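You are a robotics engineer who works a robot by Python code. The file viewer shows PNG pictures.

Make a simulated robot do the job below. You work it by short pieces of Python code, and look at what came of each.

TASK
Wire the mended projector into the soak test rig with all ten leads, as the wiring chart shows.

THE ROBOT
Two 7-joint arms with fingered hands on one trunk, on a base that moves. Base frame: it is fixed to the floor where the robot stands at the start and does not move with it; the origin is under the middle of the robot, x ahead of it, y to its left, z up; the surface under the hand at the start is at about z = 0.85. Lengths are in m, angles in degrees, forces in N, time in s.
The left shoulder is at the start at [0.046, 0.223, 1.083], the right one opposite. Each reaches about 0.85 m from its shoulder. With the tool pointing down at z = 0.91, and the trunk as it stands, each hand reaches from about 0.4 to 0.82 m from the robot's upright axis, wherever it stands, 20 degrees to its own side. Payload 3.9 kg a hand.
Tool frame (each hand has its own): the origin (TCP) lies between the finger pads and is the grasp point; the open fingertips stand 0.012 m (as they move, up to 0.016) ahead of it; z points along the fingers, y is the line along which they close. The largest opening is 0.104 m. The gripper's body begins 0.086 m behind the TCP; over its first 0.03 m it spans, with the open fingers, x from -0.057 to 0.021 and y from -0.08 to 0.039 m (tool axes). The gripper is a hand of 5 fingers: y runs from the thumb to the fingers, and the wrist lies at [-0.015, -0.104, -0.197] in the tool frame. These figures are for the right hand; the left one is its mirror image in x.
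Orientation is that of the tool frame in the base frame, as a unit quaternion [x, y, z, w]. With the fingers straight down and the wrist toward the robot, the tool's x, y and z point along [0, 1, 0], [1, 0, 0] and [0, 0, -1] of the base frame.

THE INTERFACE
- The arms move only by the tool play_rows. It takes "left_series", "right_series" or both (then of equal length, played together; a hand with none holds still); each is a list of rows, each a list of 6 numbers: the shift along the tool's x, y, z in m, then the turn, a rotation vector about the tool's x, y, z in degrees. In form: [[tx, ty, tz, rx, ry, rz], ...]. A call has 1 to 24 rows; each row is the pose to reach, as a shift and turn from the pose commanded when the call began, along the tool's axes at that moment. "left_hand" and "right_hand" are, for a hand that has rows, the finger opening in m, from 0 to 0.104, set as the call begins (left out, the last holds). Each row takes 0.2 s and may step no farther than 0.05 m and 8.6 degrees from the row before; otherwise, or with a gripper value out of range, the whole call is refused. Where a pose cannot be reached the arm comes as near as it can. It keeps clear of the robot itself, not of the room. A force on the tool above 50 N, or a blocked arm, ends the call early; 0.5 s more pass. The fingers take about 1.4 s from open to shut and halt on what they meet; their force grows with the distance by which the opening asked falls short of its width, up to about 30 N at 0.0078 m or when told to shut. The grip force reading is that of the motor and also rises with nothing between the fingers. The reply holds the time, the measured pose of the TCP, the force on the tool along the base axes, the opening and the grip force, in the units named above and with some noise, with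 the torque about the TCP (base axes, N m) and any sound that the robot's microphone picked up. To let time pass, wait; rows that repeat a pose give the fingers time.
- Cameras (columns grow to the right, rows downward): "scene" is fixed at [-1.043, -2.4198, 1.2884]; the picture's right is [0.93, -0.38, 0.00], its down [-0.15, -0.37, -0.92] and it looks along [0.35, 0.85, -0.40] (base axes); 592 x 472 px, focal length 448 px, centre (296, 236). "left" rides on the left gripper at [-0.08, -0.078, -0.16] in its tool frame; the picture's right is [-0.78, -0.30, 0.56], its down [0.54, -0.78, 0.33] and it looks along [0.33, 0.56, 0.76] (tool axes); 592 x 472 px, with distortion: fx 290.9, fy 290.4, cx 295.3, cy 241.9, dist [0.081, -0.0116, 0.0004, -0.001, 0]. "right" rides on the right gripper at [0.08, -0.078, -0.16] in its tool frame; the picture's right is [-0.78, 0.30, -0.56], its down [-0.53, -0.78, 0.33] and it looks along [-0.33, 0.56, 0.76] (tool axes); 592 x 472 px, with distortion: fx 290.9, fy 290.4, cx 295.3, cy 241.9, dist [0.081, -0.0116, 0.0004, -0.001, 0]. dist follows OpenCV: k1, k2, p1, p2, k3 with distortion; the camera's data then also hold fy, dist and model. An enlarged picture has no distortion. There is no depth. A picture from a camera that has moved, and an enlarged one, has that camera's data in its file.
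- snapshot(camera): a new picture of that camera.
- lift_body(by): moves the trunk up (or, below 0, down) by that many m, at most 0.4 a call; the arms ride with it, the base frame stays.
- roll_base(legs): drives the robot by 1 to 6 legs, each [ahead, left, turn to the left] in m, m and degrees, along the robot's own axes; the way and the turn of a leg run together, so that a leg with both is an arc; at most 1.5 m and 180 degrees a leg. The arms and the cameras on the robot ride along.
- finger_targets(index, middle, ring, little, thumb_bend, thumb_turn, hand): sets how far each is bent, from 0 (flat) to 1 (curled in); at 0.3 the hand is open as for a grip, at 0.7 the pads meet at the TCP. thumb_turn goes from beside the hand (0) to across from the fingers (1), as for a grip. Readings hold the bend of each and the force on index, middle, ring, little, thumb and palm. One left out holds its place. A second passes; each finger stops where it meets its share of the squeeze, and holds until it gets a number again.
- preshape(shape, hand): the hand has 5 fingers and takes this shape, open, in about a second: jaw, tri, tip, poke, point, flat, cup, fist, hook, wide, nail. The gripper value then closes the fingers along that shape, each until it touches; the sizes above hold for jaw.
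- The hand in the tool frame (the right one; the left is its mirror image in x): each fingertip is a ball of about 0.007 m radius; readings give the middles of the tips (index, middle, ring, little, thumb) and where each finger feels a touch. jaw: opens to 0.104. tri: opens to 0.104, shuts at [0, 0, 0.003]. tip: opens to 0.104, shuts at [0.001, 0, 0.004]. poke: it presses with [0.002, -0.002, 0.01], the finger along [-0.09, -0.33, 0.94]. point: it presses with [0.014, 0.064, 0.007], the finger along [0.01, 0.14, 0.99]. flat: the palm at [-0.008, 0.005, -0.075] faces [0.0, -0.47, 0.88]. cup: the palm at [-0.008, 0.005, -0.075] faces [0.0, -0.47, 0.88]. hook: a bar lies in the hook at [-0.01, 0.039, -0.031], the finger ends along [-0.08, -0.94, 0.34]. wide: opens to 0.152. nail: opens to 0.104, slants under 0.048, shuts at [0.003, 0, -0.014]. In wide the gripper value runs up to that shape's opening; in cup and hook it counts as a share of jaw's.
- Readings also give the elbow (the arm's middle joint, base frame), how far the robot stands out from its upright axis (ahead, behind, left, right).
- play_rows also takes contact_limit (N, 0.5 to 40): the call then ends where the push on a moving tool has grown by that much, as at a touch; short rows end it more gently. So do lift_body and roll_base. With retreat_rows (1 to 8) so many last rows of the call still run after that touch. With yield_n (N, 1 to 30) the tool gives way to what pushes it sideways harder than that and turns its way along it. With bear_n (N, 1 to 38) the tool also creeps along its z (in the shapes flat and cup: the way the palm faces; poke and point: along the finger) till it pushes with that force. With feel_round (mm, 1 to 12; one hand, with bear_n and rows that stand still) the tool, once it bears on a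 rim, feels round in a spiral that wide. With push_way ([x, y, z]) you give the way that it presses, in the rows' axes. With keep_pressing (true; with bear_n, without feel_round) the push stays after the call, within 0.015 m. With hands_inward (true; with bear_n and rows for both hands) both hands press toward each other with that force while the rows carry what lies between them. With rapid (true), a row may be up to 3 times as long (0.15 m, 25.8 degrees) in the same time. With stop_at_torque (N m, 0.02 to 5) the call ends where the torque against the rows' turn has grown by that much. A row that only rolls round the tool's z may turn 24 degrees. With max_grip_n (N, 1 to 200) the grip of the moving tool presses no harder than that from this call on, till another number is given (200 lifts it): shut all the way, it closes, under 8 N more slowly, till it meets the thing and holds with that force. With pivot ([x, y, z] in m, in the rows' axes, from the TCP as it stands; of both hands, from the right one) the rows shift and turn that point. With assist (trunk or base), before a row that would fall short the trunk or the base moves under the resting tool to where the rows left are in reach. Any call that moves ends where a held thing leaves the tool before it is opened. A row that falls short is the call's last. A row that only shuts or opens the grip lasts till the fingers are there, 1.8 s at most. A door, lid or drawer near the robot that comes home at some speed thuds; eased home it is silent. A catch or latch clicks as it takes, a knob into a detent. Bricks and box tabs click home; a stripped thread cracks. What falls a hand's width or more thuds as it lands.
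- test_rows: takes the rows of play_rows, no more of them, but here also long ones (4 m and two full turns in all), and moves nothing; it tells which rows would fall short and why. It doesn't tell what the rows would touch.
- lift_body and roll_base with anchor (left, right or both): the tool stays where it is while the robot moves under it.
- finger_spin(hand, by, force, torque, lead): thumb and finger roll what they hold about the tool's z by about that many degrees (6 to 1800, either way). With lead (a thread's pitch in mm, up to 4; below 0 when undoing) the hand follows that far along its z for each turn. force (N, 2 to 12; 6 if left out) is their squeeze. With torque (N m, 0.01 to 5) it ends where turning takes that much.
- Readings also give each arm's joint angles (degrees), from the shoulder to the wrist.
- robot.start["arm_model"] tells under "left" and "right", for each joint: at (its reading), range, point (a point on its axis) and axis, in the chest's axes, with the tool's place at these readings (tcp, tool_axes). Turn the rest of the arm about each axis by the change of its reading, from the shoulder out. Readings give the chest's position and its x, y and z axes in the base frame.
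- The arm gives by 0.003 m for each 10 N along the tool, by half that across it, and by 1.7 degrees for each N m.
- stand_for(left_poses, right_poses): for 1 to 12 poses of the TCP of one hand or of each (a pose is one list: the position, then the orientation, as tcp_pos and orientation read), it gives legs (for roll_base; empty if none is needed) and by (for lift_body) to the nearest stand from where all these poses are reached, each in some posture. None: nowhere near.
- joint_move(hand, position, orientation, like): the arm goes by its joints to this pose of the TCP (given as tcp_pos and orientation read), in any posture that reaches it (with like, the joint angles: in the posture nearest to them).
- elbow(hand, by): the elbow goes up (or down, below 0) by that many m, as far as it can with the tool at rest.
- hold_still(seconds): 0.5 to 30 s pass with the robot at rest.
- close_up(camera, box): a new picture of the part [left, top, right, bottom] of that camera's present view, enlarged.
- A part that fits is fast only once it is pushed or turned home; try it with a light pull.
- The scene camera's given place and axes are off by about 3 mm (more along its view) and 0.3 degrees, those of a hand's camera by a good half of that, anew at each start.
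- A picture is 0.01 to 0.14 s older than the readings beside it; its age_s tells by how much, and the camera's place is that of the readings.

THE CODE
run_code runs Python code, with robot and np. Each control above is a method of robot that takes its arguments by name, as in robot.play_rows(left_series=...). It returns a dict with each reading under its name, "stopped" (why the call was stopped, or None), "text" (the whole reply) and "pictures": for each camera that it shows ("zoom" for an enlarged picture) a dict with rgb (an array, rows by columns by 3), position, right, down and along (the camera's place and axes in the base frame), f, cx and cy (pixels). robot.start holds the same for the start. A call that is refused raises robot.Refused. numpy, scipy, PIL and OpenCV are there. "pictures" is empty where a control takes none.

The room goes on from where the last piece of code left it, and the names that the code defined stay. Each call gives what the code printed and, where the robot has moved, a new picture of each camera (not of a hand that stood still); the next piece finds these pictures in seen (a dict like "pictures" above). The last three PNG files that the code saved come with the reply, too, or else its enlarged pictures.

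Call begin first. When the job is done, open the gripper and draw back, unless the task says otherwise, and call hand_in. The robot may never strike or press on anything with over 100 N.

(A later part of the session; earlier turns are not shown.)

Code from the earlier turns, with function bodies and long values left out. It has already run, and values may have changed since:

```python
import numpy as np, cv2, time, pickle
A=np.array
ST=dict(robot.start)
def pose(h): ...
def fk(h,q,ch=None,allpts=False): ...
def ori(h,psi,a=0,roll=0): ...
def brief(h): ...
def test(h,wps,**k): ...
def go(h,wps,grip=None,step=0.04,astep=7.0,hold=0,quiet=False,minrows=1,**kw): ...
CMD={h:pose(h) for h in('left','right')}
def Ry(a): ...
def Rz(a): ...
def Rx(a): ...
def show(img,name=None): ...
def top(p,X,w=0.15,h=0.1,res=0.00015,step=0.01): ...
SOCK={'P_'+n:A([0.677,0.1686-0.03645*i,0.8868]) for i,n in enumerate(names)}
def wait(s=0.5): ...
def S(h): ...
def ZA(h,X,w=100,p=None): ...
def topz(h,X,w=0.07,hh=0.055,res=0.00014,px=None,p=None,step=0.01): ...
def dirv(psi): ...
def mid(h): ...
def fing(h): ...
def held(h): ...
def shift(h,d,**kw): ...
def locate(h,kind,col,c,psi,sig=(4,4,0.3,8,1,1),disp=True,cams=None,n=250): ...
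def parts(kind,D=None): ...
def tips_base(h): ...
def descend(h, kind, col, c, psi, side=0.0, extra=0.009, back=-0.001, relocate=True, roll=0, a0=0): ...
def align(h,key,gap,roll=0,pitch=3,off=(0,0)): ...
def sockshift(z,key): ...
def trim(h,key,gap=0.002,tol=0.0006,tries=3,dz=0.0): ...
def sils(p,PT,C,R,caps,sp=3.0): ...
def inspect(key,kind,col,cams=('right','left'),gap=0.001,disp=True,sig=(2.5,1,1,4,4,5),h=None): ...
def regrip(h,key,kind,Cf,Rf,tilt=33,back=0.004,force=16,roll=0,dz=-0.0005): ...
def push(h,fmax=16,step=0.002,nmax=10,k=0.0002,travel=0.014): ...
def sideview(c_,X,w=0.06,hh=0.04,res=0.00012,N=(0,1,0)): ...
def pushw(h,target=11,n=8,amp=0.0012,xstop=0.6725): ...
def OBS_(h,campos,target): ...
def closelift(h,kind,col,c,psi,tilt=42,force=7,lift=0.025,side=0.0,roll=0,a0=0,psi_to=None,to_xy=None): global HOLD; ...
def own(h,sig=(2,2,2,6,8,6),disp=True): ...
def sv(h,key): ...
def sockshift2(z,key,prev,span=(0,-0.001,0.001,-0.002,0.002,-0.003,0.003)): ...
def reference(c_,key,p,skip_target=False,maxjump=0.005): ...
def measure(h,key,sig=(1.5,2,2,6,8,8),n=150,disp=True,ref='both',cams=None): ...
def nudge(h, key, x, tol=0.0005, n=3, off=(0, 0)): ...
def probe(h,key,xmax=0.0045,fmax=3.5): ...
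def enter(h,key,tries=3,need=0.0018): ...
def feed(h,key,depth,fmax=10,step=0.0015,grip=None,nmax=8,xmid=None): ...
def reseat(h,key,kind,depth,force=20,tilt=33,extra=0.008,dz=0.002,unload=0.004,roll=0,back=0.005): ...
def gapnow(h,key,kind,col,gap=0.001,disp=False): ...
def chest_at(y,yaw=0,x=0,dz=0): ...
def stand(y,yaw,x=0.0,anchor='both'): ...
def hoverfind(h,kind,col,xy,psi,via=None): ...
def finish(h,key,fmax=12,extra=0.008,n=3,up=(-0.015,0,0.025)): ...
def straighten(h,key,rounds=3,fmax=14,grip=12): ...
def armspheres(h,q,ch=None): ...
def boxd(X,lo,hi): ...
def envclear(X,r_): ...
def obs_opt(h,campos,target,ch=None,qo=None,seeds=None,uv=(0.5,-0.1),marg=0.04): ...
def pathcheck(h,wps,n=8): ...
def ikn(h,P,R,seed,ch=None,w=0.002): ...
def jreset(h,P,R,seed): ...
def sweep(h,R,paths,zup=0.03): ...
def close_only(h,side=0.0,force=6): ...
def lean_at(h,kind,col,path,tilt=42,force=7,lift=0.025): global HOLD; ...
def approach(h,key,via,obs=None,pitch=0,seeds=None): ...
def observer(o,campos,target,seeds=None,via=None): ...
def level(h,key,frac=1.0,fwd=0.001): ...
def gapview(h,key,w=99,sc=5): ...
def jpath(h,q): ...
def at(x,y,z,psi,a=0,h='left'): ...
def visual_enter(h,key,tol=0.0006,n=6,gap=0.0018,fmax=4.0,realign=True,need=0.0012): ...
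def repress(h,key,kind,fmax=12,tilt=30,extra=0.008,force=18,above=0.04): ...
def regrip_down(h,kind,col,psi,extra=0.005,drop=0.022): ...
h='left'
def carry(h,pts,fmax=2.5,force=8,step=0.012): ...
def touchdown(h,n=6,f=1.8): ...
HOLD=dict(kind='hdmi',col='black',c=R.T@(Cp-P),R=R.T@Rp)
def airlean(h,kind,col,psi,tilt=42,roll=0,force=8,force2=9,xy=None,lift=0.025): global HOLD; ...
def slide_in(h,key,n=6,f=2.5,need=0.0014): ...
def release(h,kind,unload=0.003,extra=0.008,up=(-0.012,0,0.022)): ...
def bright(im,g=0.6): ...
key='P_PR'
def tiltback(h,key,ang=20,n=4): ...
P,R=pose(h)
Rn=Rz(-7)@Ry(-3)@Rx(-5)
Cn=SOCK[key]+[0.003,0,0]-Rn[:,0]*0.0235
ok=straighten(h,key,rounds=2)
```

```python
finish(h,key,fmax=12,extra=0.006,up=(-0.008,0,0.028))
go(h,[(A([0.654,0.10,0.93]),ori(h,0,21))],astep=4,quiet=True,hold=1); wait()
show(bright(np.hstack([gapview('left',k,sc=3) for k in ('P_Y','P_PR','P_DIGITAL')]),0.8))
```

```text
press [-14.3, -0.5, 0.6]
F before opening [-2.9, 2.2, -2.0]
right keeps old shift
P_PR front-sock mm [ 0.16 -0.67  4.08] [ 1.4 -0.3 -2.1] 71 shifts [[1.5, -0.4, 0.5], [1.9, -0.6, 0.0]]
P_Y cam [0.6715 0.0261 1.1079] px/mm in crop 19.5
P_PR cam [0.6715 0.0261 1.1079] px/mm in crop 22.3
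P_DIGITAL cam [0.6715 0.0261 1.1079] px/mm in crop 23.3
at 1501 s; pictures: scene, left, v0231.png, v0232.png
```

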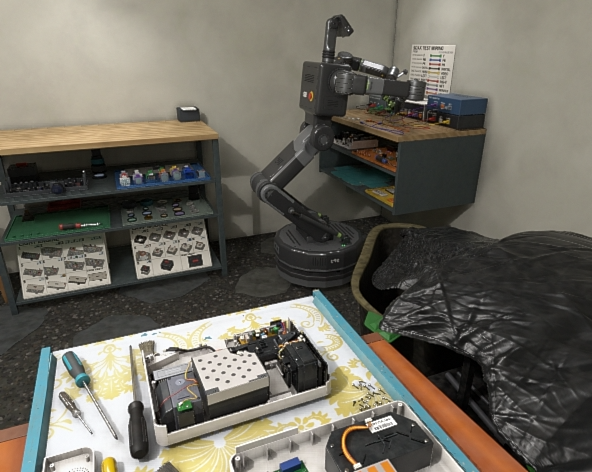

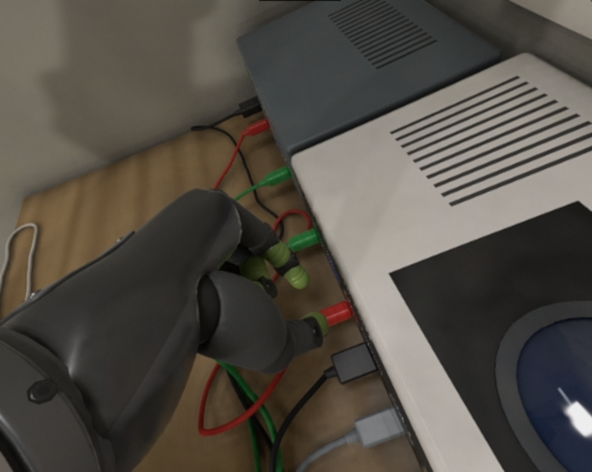

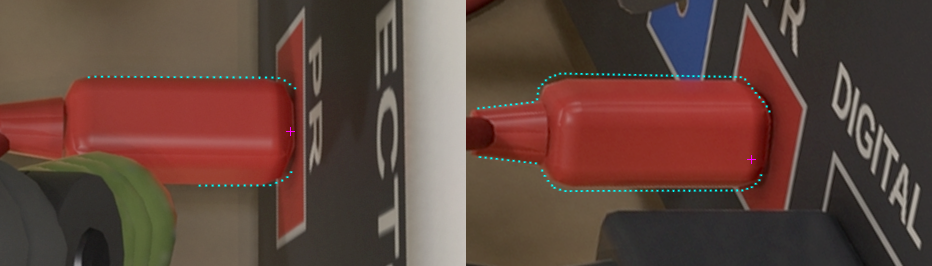

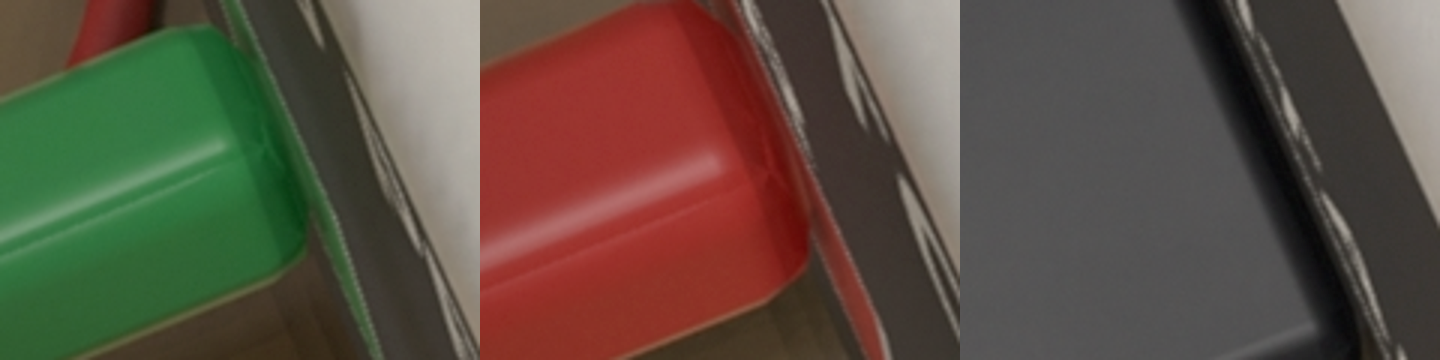

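```python
wp=[at(0.58,0.12,0.96,0,10)]; go(h,wp,quiet=True)
P,R,q=obs_opt('right',[0.50,-0.25,1.22],[0.48,-0.18,0.85],uv=(0.2,-0.2))
w=pathcheck('right',[(P,R)]); assert w[0]>0 and w[1]>0.02 and 'every' in test('right',[(P,R)]).split('\n')[0]
go('right',[(P,R)],quiet=True,hold=1); wait(); pr=S('right')
show(top(pr,A([0.49,-0.2,0.853]),0.62,0.42,0.00055,0.05))
PS_={'white1':at(0.363,0.027,0.858,-87,0),'white2':at(0.33,0.027,0.858,-87,0),'white2h':at(0.33,0.03,0.90,-87,0),'PL':at(0.655,-0.051,0.884,0,30),'DL':at(0.655,-0.352,0.884,0,32),'patchD':at(0.60,-0.21,0.858,-10,0)}
for (x,y,yaw) in [(0,-0.23,-5),(-0.04,-0.24,5),(0,-0.24,15),(0,-0.23,-24),(0,-0.24,-35)]:
    ch=chest_at(y,yaw,x); print(x,y,yaw)
    for nm,(P,R) in PS_.items():
        q,e=min([ikn(h,P,R,sd,ch) for sd in ([115,85,-110,120,-120,80,-100],[110,30,-110,85,-100,105,0])],key=lambda t:t[1])
        print('   ',nm,q.round(0),round(e,1),fk(h,q,ch,True)[2][3].round(2))
```

```text
q [113.  25. -91.  97. -56.  69. -62.] cam [ 0.5    -0.25    1.2199] img [-0.05 -0.35] clear 0.153 other 0.166 tcp [ 0.4013 -0.1841  1.065 ]
path: env 0.042 other 0.141 ikerr 0.0 end q [114.  25. -91.  97. -56.  69. -62.]
0 -0.23 -5
    white1 [ 129.   81. -136.  142. -127.   67. -104.] 16.1 [0.15 0.31 1.13]
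    white2 [ 140.   85. -145.  142. -117.   67. -112.] 31.5 [0.12 0.31 1.12]
    white2h [ 140.   87. -133.  142. -106.   75. -117.] 32.1 [0.12 0.31 1.12]
    PL [ 106.   22. -118.   80. -117.   91.  -15.] 0.0 [0.37 0.07 1.16]
    DL [  88.  -21.  -90.   33. -140.   96.  -24.] 20.0 [ 0.34 -0.17  1.07]
    patchD [  99.   -5. -111.   47.  -99.  103.  -46.] 0.0 [ 0.38 -0.08  1.12]
-0.04 -0.24 5
    white1 [ 105.   65. -112.  133. -133.   65. -102.] 0.0 [0.1  0.29 1.13]
    white2 [ 105.   69. -113.  139. -136.   68. -100.] 0.0 [0.08 0.3  1.12]
    white2h [ 112.   71. -110.  140. -126.   70. -105.] 0.0 [0.07 0.3  1.14]
    PL [ 101.    3. -117.   52. -115.   82.  -30.] 0.0 [0.3  0.01 1.13]
    DL [  87.  -21.  -90.   38. -143.   78.  -27.] 53.7 [ 0.28 -0.12  1.07]
    patchD [  90.  -21.  -90.   21. -127.   96.  -65.] 16.3 [ 0.29 -0.12  1.08]
0 -0.24 15
    white1 [ 103.   55. -110.  133. -133.   65. -102.] 0.0 [0.1  0.29 1.13]
    white2 [ 103.   59. -111.  139. -136.   67. -100.] 0.0 [0.08 0.3  1.13]
    white2h [ 110.   61. -108.  140. -126.   69. -104.] 0.0 [0.07 0.3  1.15]
    PL [ 101.   -7. -116.   52. -115.   82.  -30.] 0.0 [0.3  0.01 1.13]
    DL [  85.  -21.  -90.   53. -145.   75.  -24.] 71.0 [ 0.3  -0.07  1.05]
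    patchD [  90.  -21.  -90.   40. -126.   97.  -57.] 26.3 [ 0.3  -0.07  1.08]
0 -0.23 -24
    white1 [  84.  115.  -90.  142. -109.   64. -123.] 42.1 [0.14 0.29 1.13]
    white2 [  85.  115.  -90.  142. -102.   69. -126.] 56.9 [0.14 0.29 1.13]
    white2h [ 103.  115.  -90.  142.  -94.   86. -128.] 57.2 [0.14 0.29 1.09]
    PL [ 111.   52. -123.  100. -120.   98.   -7.] 0.0 [0.42 0.1  1.16]
    DL [ 100.    0. -116.   50. -108.  102.   -8.] 0.0 [ 0.42 -0.19  1.12]
    patchD [ 103.   27. -113.   76.  -96.  106.  -29.] 0.0 [ 0.45 -0.04  1.14]
0 -0.24 -35
    white1 [  84.  115.  -90.  142. -109.   87. -113.] 67.5 [0.24 0.24 1.13]
    white2 [  83.  115.  -90.  142. -104.   89. -114.] 81.7 [0.24 0.24 1.13]
    white2h [ 102.  115.  -90.  142.  -95.  107. -117.] 83.0 [0.24 0.24 1.09]
    PL [ 113.   73. -121.  110. -127.  104.   -8.] 0.0 [0.43 0.11 1.13]
    DL [ 103.   20. -117.   70. -107.  106.    3.] 0.0 [ 0.47 -0.18  1.14]
    patchD [ 107.   46. -116.   91.  -96.  107.  -23.] 0.0 [ 0.48 -0.03  1.15]
at 1504 s; pictures: scene, right, left, v0233.png
```

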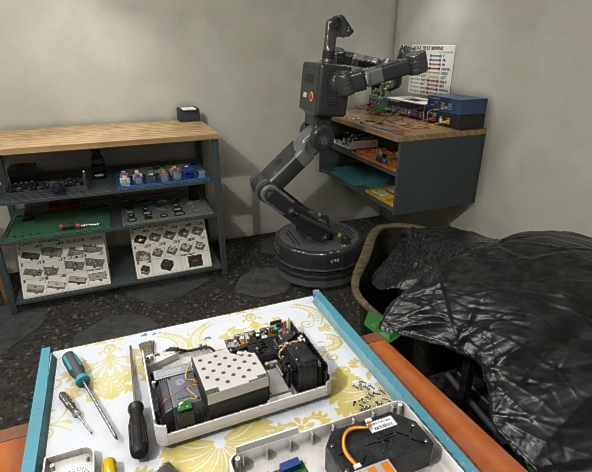

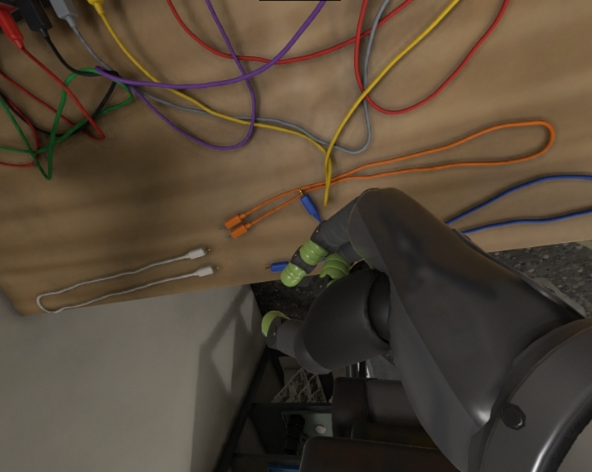

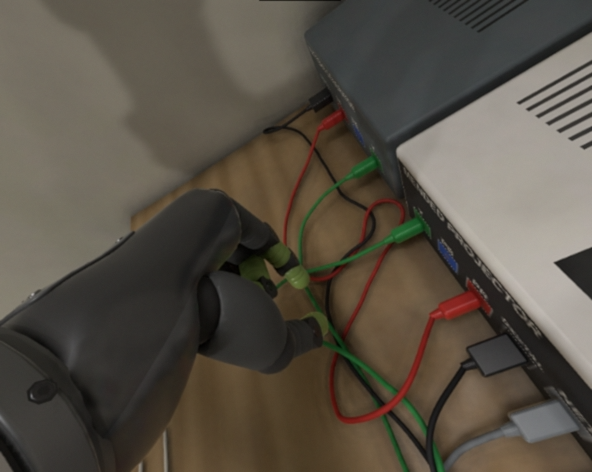

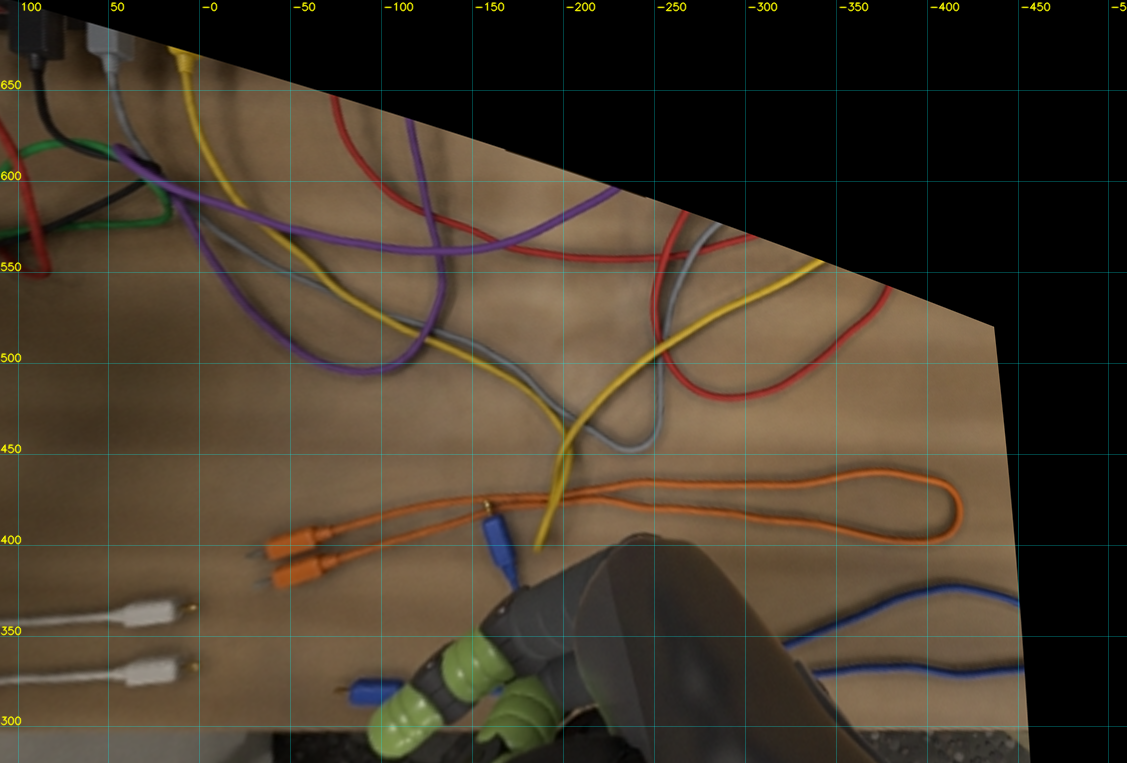

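```python
wp=[(A([0.52,-0.40,1.04]),CMD['right'][1])]; w=pathcheck('right',wp); assert w[0]>0 and 'every' in test('right',wp).split('\n')[0]
go('right',wp,quiet=True)
go(h,[at(0.48,0.12,0.95,-30,0)],quiet=True)
stand(-0.24,15); print(brief('left')); print(brief('right'))
via=[at(0.40,0.06,0.925,-75,0)]
w=pathcheck(h,via+[at(0.363,0.027,0.89,-87)]); assert w[1]>0.01
c,psi=hoverfind(h,'rca','white',(0.363,0.027),-87,via=via); print(ST['left_elbow'])
```

```text
path: env 0.079 other 0.185 ikerr 0.0 end q [106.  37. -90.  67. -56.  90. -99.]
base None [-0.0023, -0.2412, 14.8] [0.6, 0.404, 0.472, 0.586]
elbows [0.1816, 0.2189, 1.2205] [0.294, -0.7003, 1.1455]
left P=[0.4808 0.1187 0.9571] F=[-0.1, -1.3, 0.0] gap=0.0189 gf=0.0 q=[121.8, 35.0, -117.2, 99.1, -106.7, 85.6, -72.6]
right P=[ 0.5209 -0.4041  1.0382] F=[0.1, 1.0, -0.2] gap=0.0219 gf=0.0 q=[113.3, 69.1, -94.6, 89.5, -56.5, 87.6, -89.4]
path: env -0.007 other 0.343 ikerr 0.0 end q [ 120.   54. -121.  134. -126.   60. -100.]
left P=[0.3651 0.0321 0.8937] F=[-0.2, 0.5, 0.0] gap=0.0202 gf=0.0 q=[120.3, 54.8, -121.1, 133.9, -125.3, 60.3, -101.0]
plug at [0.3632 0.0221 0.8569] [-85.8   0.8   0.5] 50.9
[0.0946, 0.2839, 1.1795]
at 1515 s; pictures: scene, right, left, v0234.png
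```

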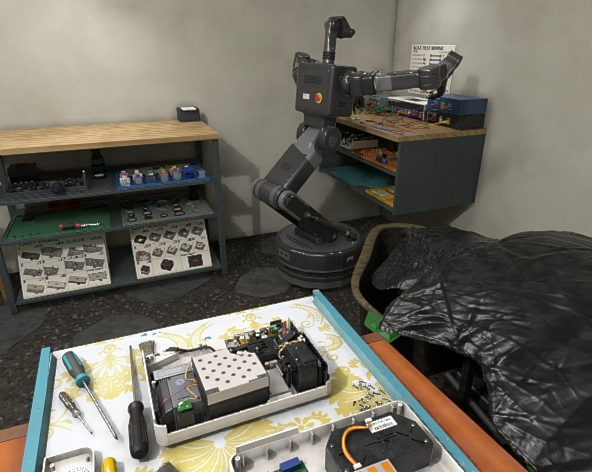

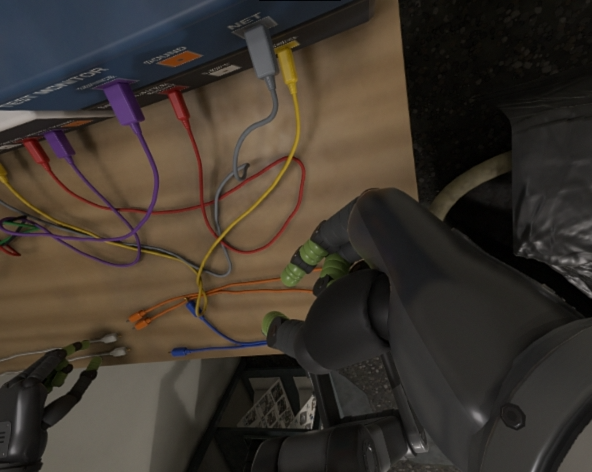

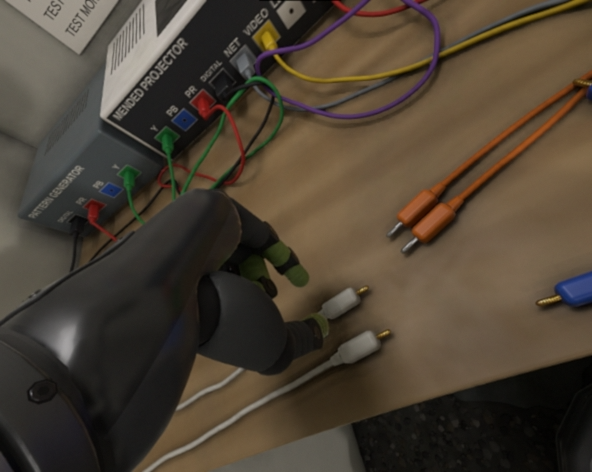

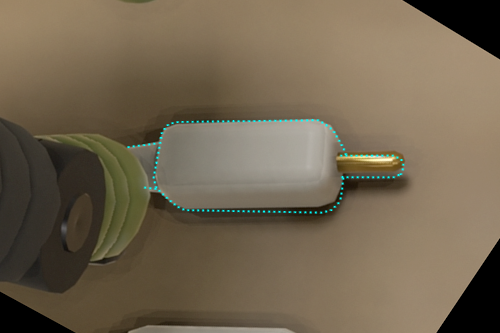

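```python
c,psi,ok=descend(h,'rca','white',c,psi,side=0.001,extra=0.006,back=0.003); print(ok); fing(h)
assert ok
close_only(h,side=0.001,force=7)
carry(h,[(0.41,0.02,0.895,-65),(0.48,0.0,0.91,-40)],force=7)
stand(-0.235,-18); print(brief('left')); print(brief('right')); fing(h)
```

```text
plug at [0.3627 0.022  0.857 ] [-83.1  -0.1   0. ] 29.3
down: index z 0.8583 thumb z 0.8589 None xy err [-0.8082 -0.1458]
True
tips tool [-0.001   0.0156  0.0036] [ 0.0008 -0.0178  0.003 ] base [0.3796 0.0269 0.8583] [0.3462 0.0248 0.8589]
touch None ff [0.0, 0.0, 0.1, 0.1, 0.2, 0.0] gap 0.0186 F [-0.7, 0.1, -0.5]
tips tool [-0.0011  0.0114  0.0045] [-0.0001 -0.0119  0.0031] base [0.3734 0.0261 0.8573] [0.3501 0.0244 0.8587]
touch [[-0.0017, 0.0059, 0.004], None, None, None, [-0.0017, -0.0107, 0.0066]] ff [4.1, 0.0, 0.0, 0.0, 6.7, 0.0] gap 0.0089 F [-0.8, 0.0, 3.0]
tips tool [-0.0011  0.0114  0.0045] [-0.0002 -0.0108  0.0025] base [0.3759 0.0266 0.8811] [0.3537 0.0248 0.8831]
touch [[-0.0007, 0.0057, 0.003], None, None, None, [-0.0002, -0.0053, 0.0024]] ff [7.8, 0.0, 0.0, 0.0, 8.0, 0.0] gap 0.0056 F [-0.5, -0.3, 0.9]
(0.41, 0.02, 0.895, -65) [0.2, -0.3, 0.0] 8.0 0.0056 [116.1, 40.7, -114.9, 125.1, -121.8, 76.5, -78.5]
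(0.48, 0.0, 0.91, -40) [-0.4, 0.6, 0.2] 7.4 0.0053 [113.2, 23.9, -110.6, 103.4, -111.6, 88.9, -64.3]
base None [0.0044, -0.2333, -17.5] [0.675, 0.403, 0.598, 0.345]
elbows [0.3076, 0.2178, 1.158] [0.2555, -0.6067, 1.1658]
left P=[0.4755 0.0053 0.9145] F=[0.0, -0.2, -0.5] gap=0.0056 gf=6.9 q=[123.7, 69.9, -120.7, 132.1, -115.3, 103.5, -53.6]
right P=[ 0.5222 -0.3971  1.0395] F=[-0.8, 0.3, -0.5] gap=0.0219 gf=0.1 q=[106.2, 13.3, -91.9, 47.0, -52.1, 93.3, -108.5]
tips tool [-0.001   0.0103  0.0039] [ 0.0005 -0.011   0.0028] base [0.4828 0.0126 0.9106] [ 0.4681 -0.0029  0.9117]
touch [[-0.0015, 0.0061, 0.0043], None, None, None, [-0.0004, -0.0059, 0.0026]] ff [7.9, 0.0, 0.0, 0.1, 8.0, 0.1] gap 0.0056 F [0.0, -0.2, -0.5]
at 1531 s; pictures: scene, right, left, 3100_zoom.png
```

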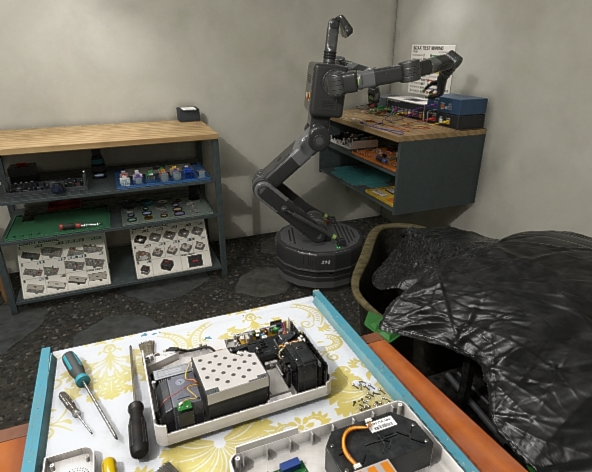

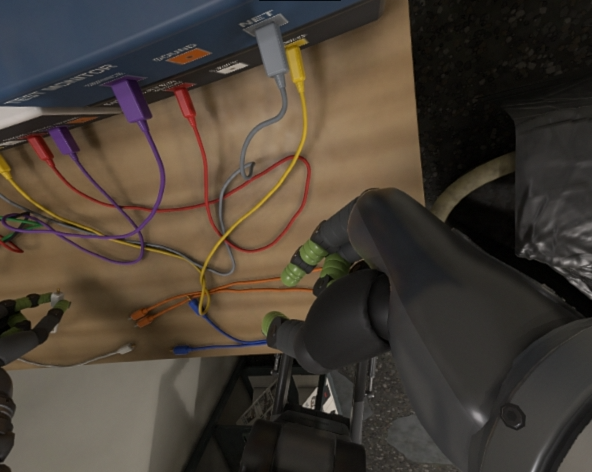

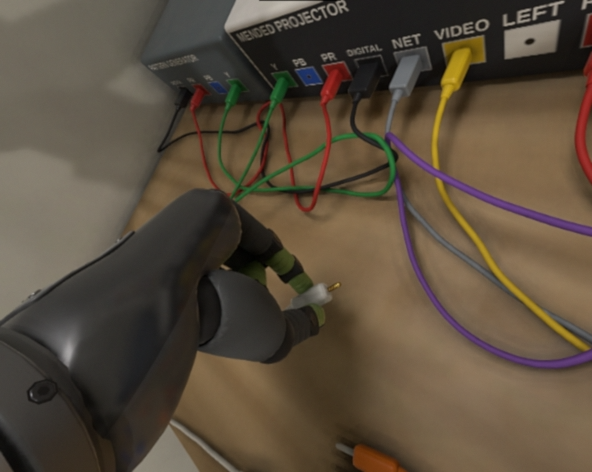

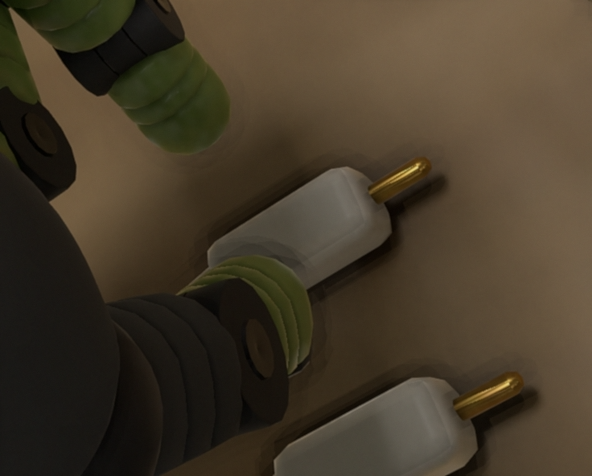

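```python
key='P_LEFT'
P,R,q=obs_opt('right',[0.55,-0.42,1.07],SOCK[key]+[-0.02,0,0],qo=A([108,40,-120,92,-119,95,-10.]),uv=(0.4,-0.1),seeds=[[92,21,-93,90,-70,32,-71]])
w=pathcheck('right',[(P,R)]); assert w[0]>0 and w[1]>0.02 and 'every' in test('right',[(P,R)]).split('\n')[0]
pr=S('right'); show(top(pr,A([0.40,0.05,0.853]),0.4,0.25,0.0005,0.05))
sc=S('scene') if False else None
r=robot.close_up(camera='scene',box=[330,90,440,150]); show(r['pictures']['zoom']['rgb'])
```

```text
q [  85.   24.  -85.   78.  -44.   57. -110.] cam [ 0.5504 -0.4201  1.0702] img [ 0.43 -0.52] clear 0.025 other 0.070 tcp [ 0.4661 -0.279   0.965 ]
path: env 0.025 other 0.151 ikerr 0.0 end q [  84.   24.  -83.   78.  -46.   58. -109.]
at 1531 s; pictures: scene, v0235.png, v0236.png
```

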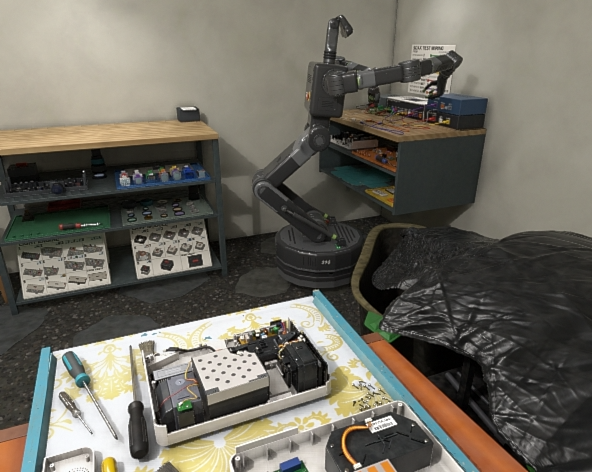

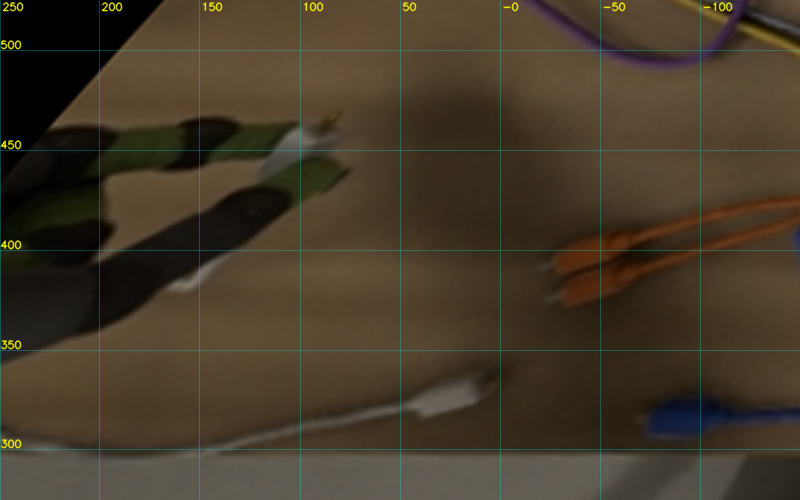

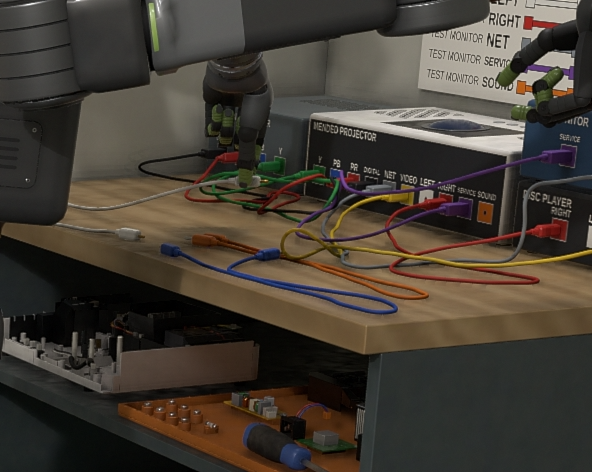

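```python
ims=[]
def scz(box=[330,95,400,140]): return robot.close_up(camera='scene',box=box)['pictures']['zoom']['rgb']
for p in [(0.52,0.03,0.925,-35),(0.565,0.02,0.935,-25)]:
    carry(h,[p],force=7); pr=S('right'); ims.append(top(pr,A([0.40,0.10,0.853]),0.36,0.25,0.0006,0.05))
show(np.hstack(ims)); show(scz())
```

```text
(0.52, 0.03, 0.925, -35) [-0.3, -0.4, 0.0] 7.9 0.0056 [123.9, 69.6, -119.4, 122.0, -115.2, 102.7, -59.8]
(0.565, 0.02, 0.935, -25) [-0.1, 0.9, 0.4] 7.9 0.0056 [121.0, 60.6, -117.1, 108.1, -109.9, 104.0, -55.4]
at 1535 s; pictures: scene, left, v0237.png, v0238.png
```

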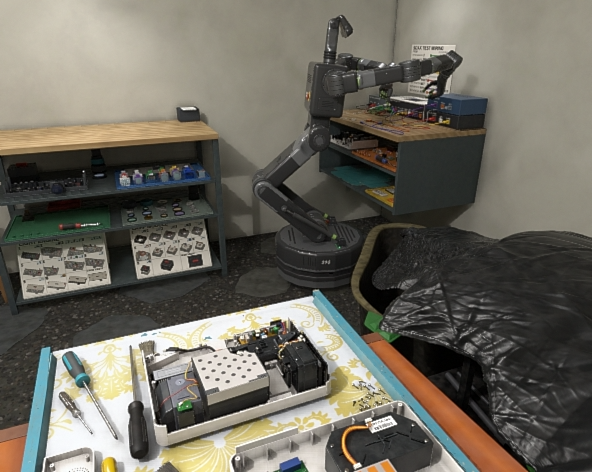

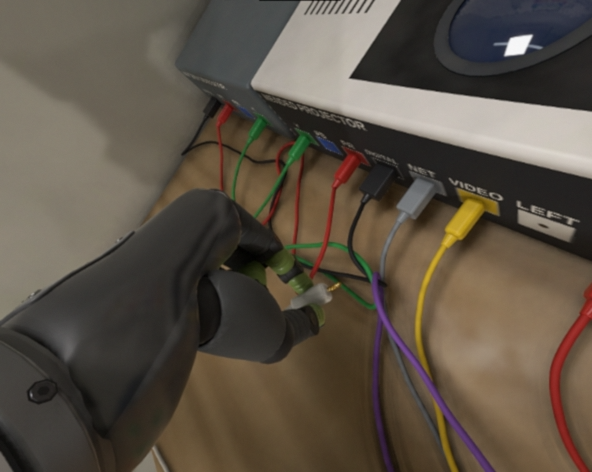

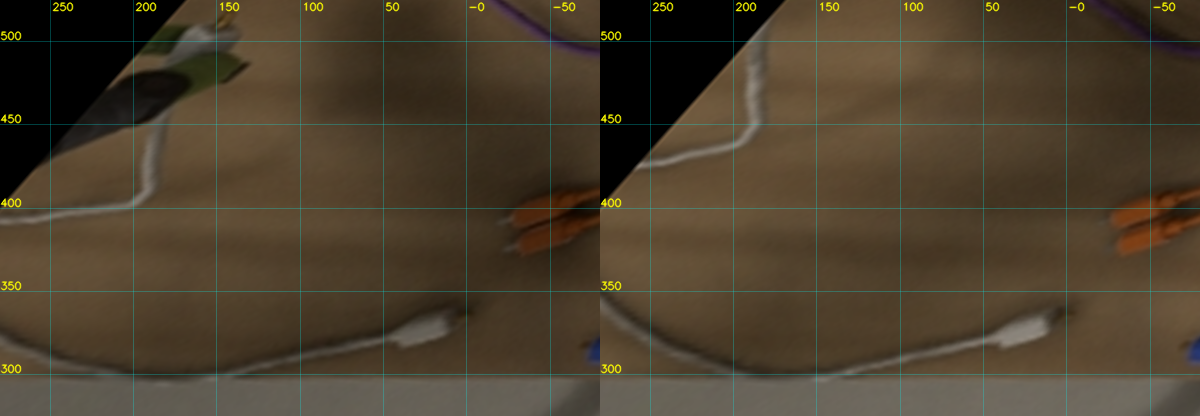

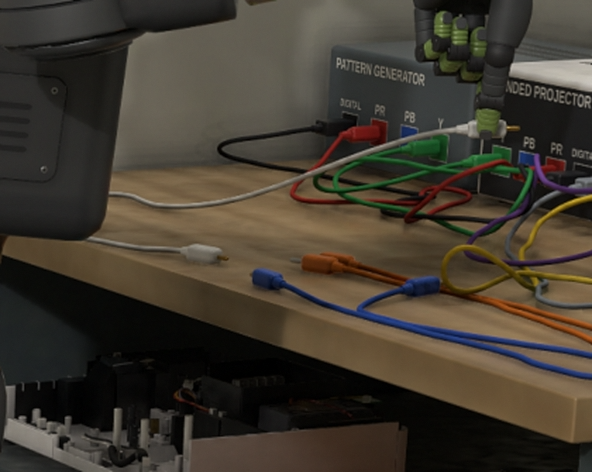

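```python
carry(h,[(0.625,-0.035,0.935,-8),(0.63,-0.047,0.90,0)],force=7); pr=S('right'); show(top(pr,A([0.40,0.10,0.853]),0.36,0.25,0.0006,0.05))
w=pathcheck('right',[(P,R)]); assert w[0]>0 and w[1]>0.02
go('right',[(P,R)],quiet=True,hold=1); wait()
show(ZA('right',A([0.63,-0.047,0.88]),150)['rgb'])
```

```text
(0.625, -0.035, 0.935, -8) [0.3, 0.1, -0.6] 7.9 0.0056 [113.7, 42.4, -113.5, 82.6, -101.4, 107.5, -46.3]
(0.63, -0.047, 0.9, 0) [-0.2, -0.3, 0.0] 7.9 0.0056 [108.5, 38.5, -113.2, 76.8, -99.5, 107.2, -38.8]
path: env 0.025 other 0.145 ikerr 0.0 end q [  84.   24.  -84.   79.  -46.   58. -109.]
at 1541 s; pictures: scene, right, left, v0239.png, v0240.png
```

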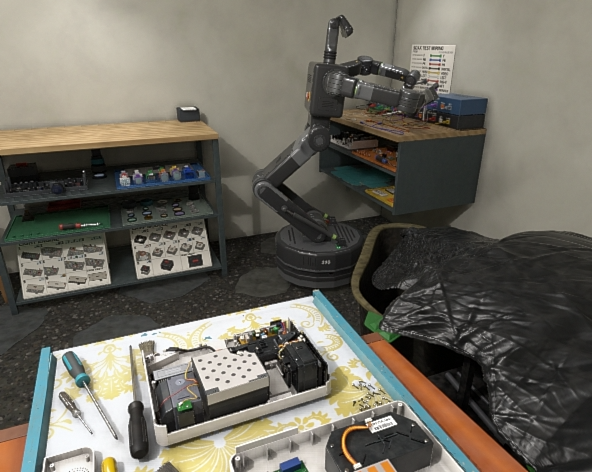

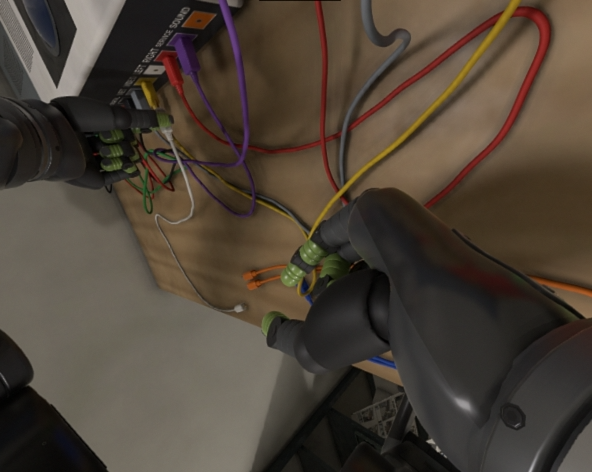

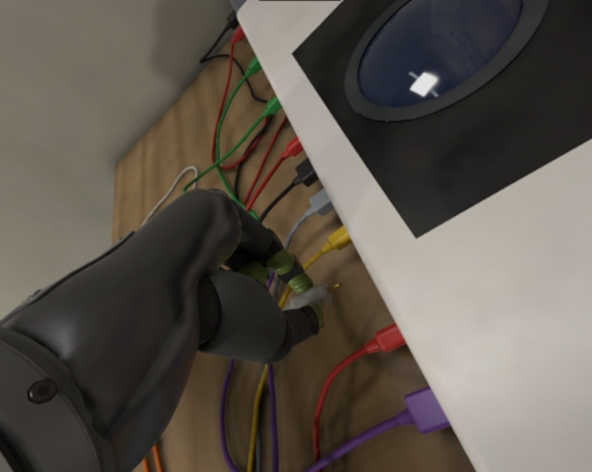

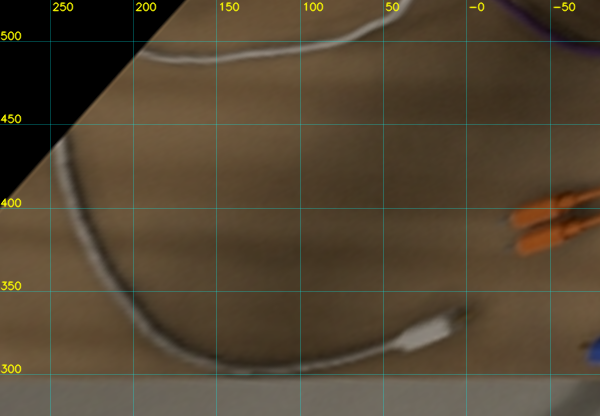

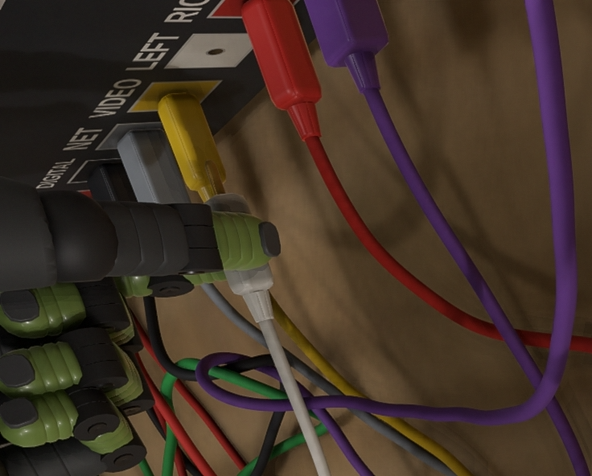

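```python
lean_at(h,'rca','white',[((0.632,-0.051,0.885),0)],tilt=42,force=9); wait(); own(h); print(brief(h))
approach(h,key,via=[],obs=None,pitch=1)
```

```text
left P=[ 0.6307 -0.0531  0.8719] F=[0.7, -0.1, 0.2] gap=0.0056 gf=6.6 q=[107.1, 36.6, -117.1, 75.1, -98.2, 102.6, -37.4]
tips tool [-0.001   0.0103  0.0039] [ 0.0005 -0.011   0.0028] base [ 0.6317 -0.0428  0.868 ] [ 0.6302 -0.0641  0.8691]
touch [[-0.0015, 0.0063, 0.0035], None, None, None, [0.001, -0.0053, 0.0029]] ff [7.8, 0.0, 0.0, 0.0, 8.0, 0.0] gap 0.0056 F [0.7, -0.1, 0.2]
down (array([ 0.6331, -0.042 ,  0.8583]), array([ 0.6316, -0.0633,  0.8594]))
after lean F [0.3, -0.9, 0.4] [3.3, 0.1, 0.0, 0.0, 3.3, 0.0]
tips tool [-0.0008  0.0095  0.0043] [ 0.0011 -0.0088  0.0035] base [ 0.6326 -0.0402  0.8851] [ 0.6306 -0.0585  0.8845]
touch [[0.0, 0.0034, 0.004], None, None, None, [0.0003, -0.0069, 0.0029]] ff [9.4, 0.0, 0.0, 0.0, 8.9, 0.0] gap 0.0039 F [0.4, -0.8, -0.9]
in hand: pinch in plug frame mm [-0.9  3.7  4.2] ypr [-11.2   5.8   6. ] rel tilt 35.4 32.0
left P=[ 0.629  -0.0496  0.8878] F=[0.9, -1.1, 0.3] gap=0.0039 gf=9.0 q=[109.9, 45.1, -123.8, 107.4, -129.2, 99.0, 7.4]
left P=[ 0.6359 -0.047   0.8909] F=[-0.3, -0.1, 0.1] gap=0.0027 gf=9.1 q=[109.1, 43.4, -118.2, 97.4, -116.6, 100.3, 5.4]
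tips tool [-0.0008  0.0095  0.0043] [ 0.0018 -0.0089  0.0028] base [ 0.6372 -0.0374  0.887 ] [ 0.6378 -0.056   0.8884]
touch [[-0.0003, 0.0039, 0.0043], None, None, None, [0.0011, -0.0078, 0.0032]] ff [9.5, 0.0, 0.1, 0.0, 9.0, 0.1] gap 0.0027 F [-0.3, -0.1, 0.1]
tip-sock [-20.46   0.7   -4.15] ypr [ 1.2 -5.1 -7.1] score 68 moved [ 1.3 -0.5 -2.8] shifts [[1.5, -1.2, 0.1], [1.3, -2.1, -2.2]]
servo err mm [-0.47  1.03  0.03] F [-0.4, 0.8, -1.2]
tip-sock [-11.84   3.97   6.74] ypr [  1.6   3.7 -11.5] score -36 moved [-2.2  2.2  5.6] shifts [[2.0, -0.5, 0.5], [1.2, -2.1, -2.2]]
at 1562 s; pictures: scene, left, v0241.png, v0242.png
```

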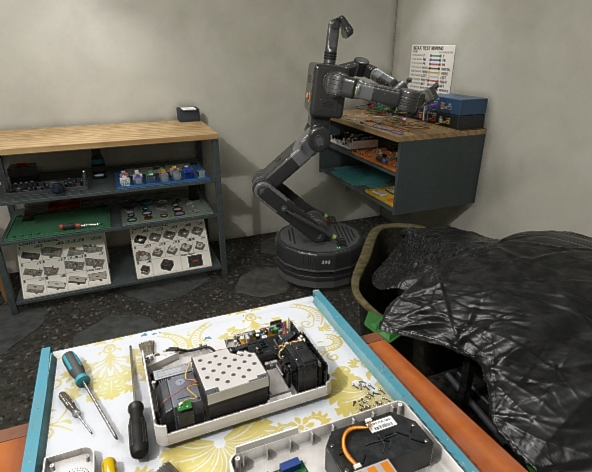

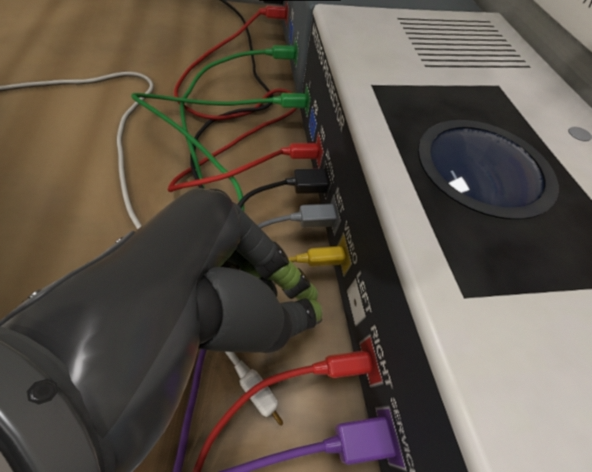

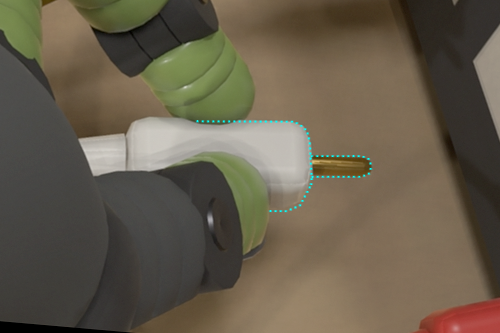

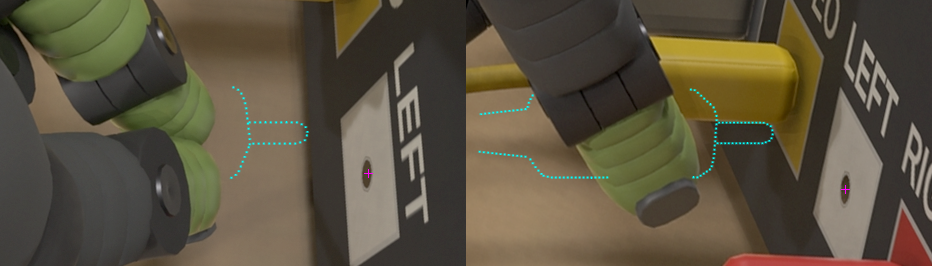

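```python
shift(h,[-0.012,0,0.03],grip=0.018,step=0.01,quiet=True)
go(h,[at(0.60,-0.03,0.94,-40,5)],quiet=True,hold=1); wait(); pl=S('left')
show(topz('left',A([0.61,-0.08,0.856]),0.12,0.10,0.00014,p=pl))
show(ZA('right',A([0.61,-0.08,0.87]),150)['rgb'])
```

```text
at 1568 s; pictures: scene, left, v0243.png, v0244.png
```

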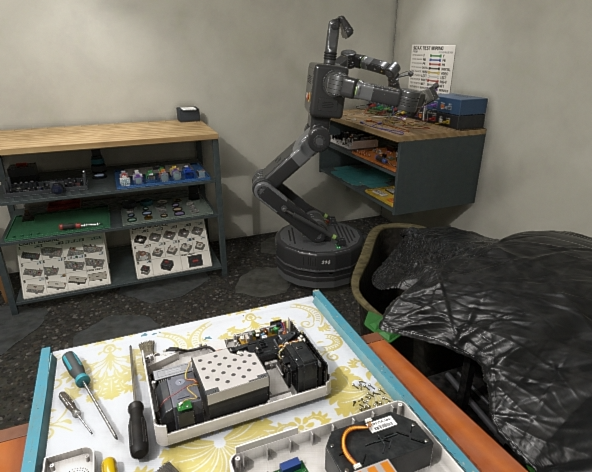

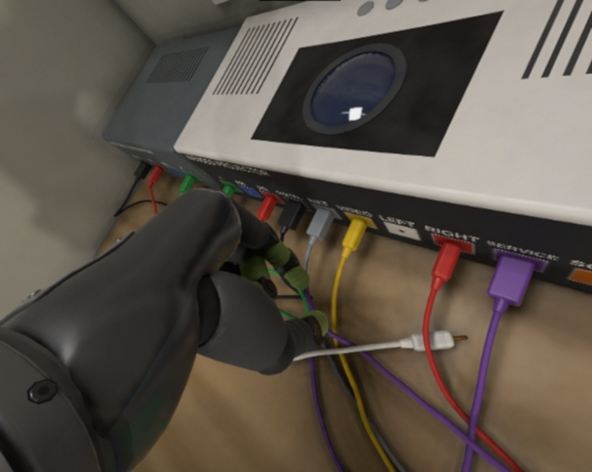

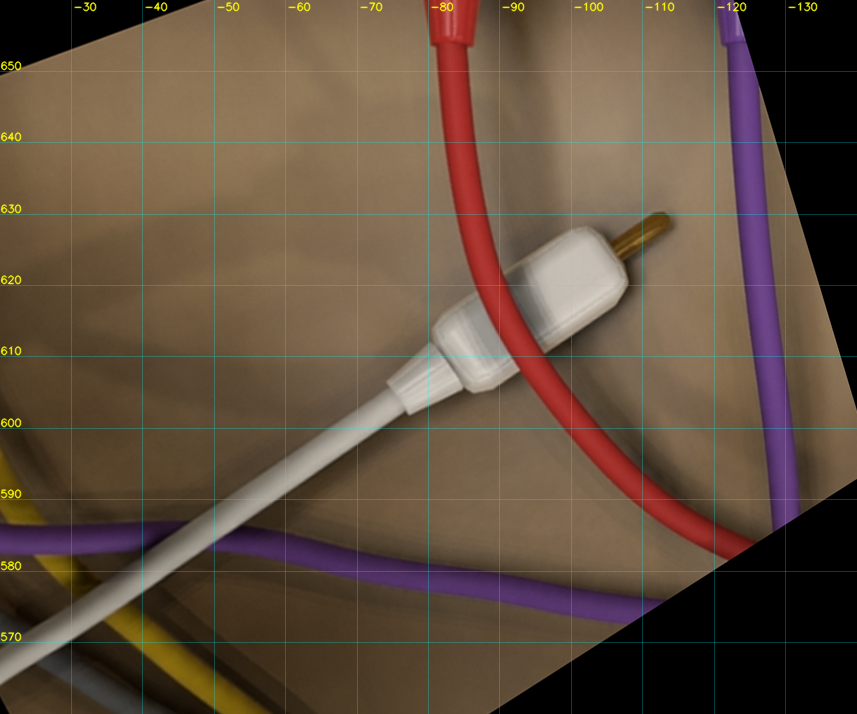

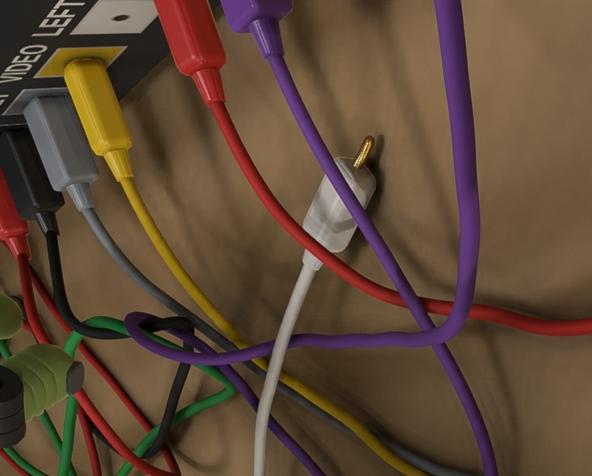

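```python
w=pathcheck(h,[at(0.606,-0.078,0.89,-57)]); assert w[1]>0.01
go(h,[at(0.606,-0.072,0.905,-57)],grip=0.016,quiet=True,hold=1); wait()
c,psi=locate(h,'rca','white',(0.617,-0.094),-57,sig=(3,3,0.3,6,1,1),n=200)
```

```text
path: env -0.007 other 0.114 ikerr 0.0 end q [ 119.   50. -124.  105. -116.   81.  -71.]
plug at [ 0.615  -0.0933  0.8569] [-57.9  -1.6   1.1] 58.4
at 1570 s; pictures: scene, left, v0245.png
```

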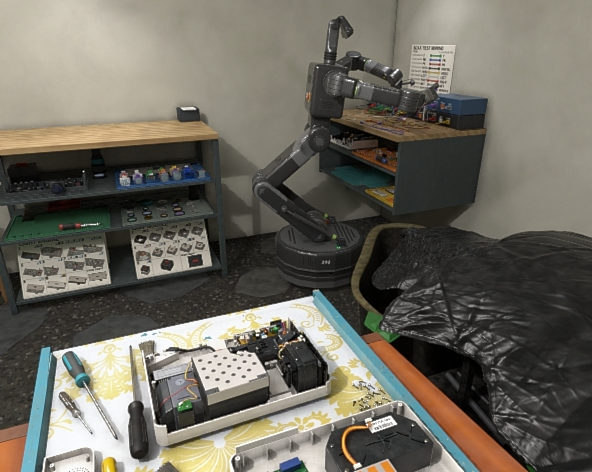

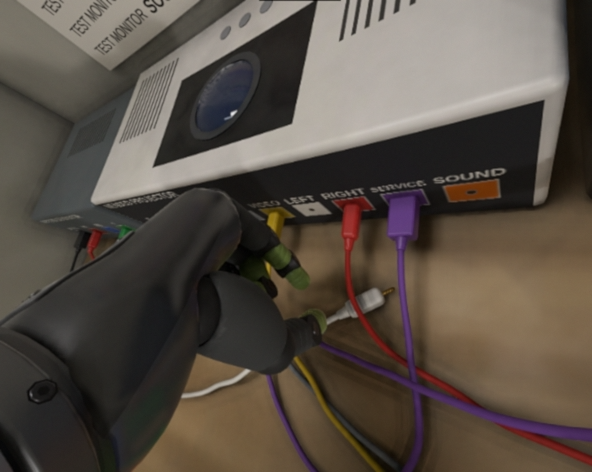

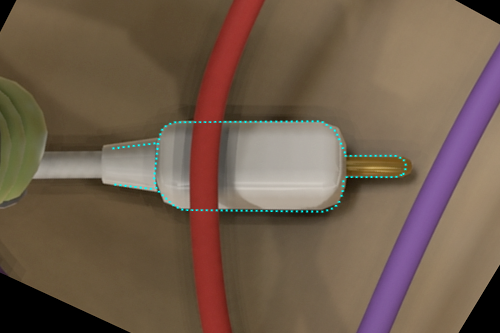

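```python
R=ori(h,psi,0,2); X=c-dirv(psi)*0.021; X[2]=0.874
go(h,[(X+[0,0,0.012]-R@mid(h),R),(X-R@mid(h),R)],grip=0.012,quiet=True,hold=2,step=0.01)
e=X-R@mid(h)-pose(h)[0]; r=shift(h,[e[0],e[1],-0.019],step=0.003,contact_limit=3.0,quiet=True); fing(h); wait()
a=ZA(h,c-dirv(psi)*0.01,110)['rgb']
shift(h,[0,0,0],grip=0.0,max_grip_n=5,hold=4,quiet=True); fing(h)
shift(h,-dirv(psi)*0.012+[0,0.012,0.003],step=0.004,hold=1,quiet=True); fing(h); wait()
show(np.hstack([a,ZA(h,sum(tips_base(h))/2+dirv(psi)*0.012,110)['rgb']]))
```

```text
tips tool [0.0004 0.0134 0.0041] [ 0.0001 -0.0139  0.0034] base [ 0.614  -0.0671  0.8593] [ 0.5911 -0.082   0.859 ]
touch [None, None, None, None, [-0.0031, -0.0166, 0.0118]] ff [0.0, 0.1, 0.0, 0.1, 1.2, 0.0] gap 0.0109 F [0.0, 0.1, 0.7]
tips tool [-0.0025  0.004   0.0042] [-0.0001 -0.0091  0.0035] base [ 0.6076 -0.0742  0.8592] [ 0.5953 -0.0792  0.8595]
touch [None, None, None, None, [-0.0036, -0.0116, 0.0114]] ff [0.1, 0.1, 0.0, 0.0, 0.2, 0.0] gap 0.0001 F [-0.1, 0.1, 0.5]
tips tool [-0.0025  0.004   0.0042] [-0.0001 -0.0091  0.0035] base [ 0.602  -0.0527  0.8628] [ 0.5897 -0.0577  0.8631]
touch None ff [0.0, 0.0, 0.0, 0.0, 0.0, 0.0] gap 0.0001 F [0.0, -0.1, 0.6]
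at 1578 s; pictures: scene, left, v0246.png
```

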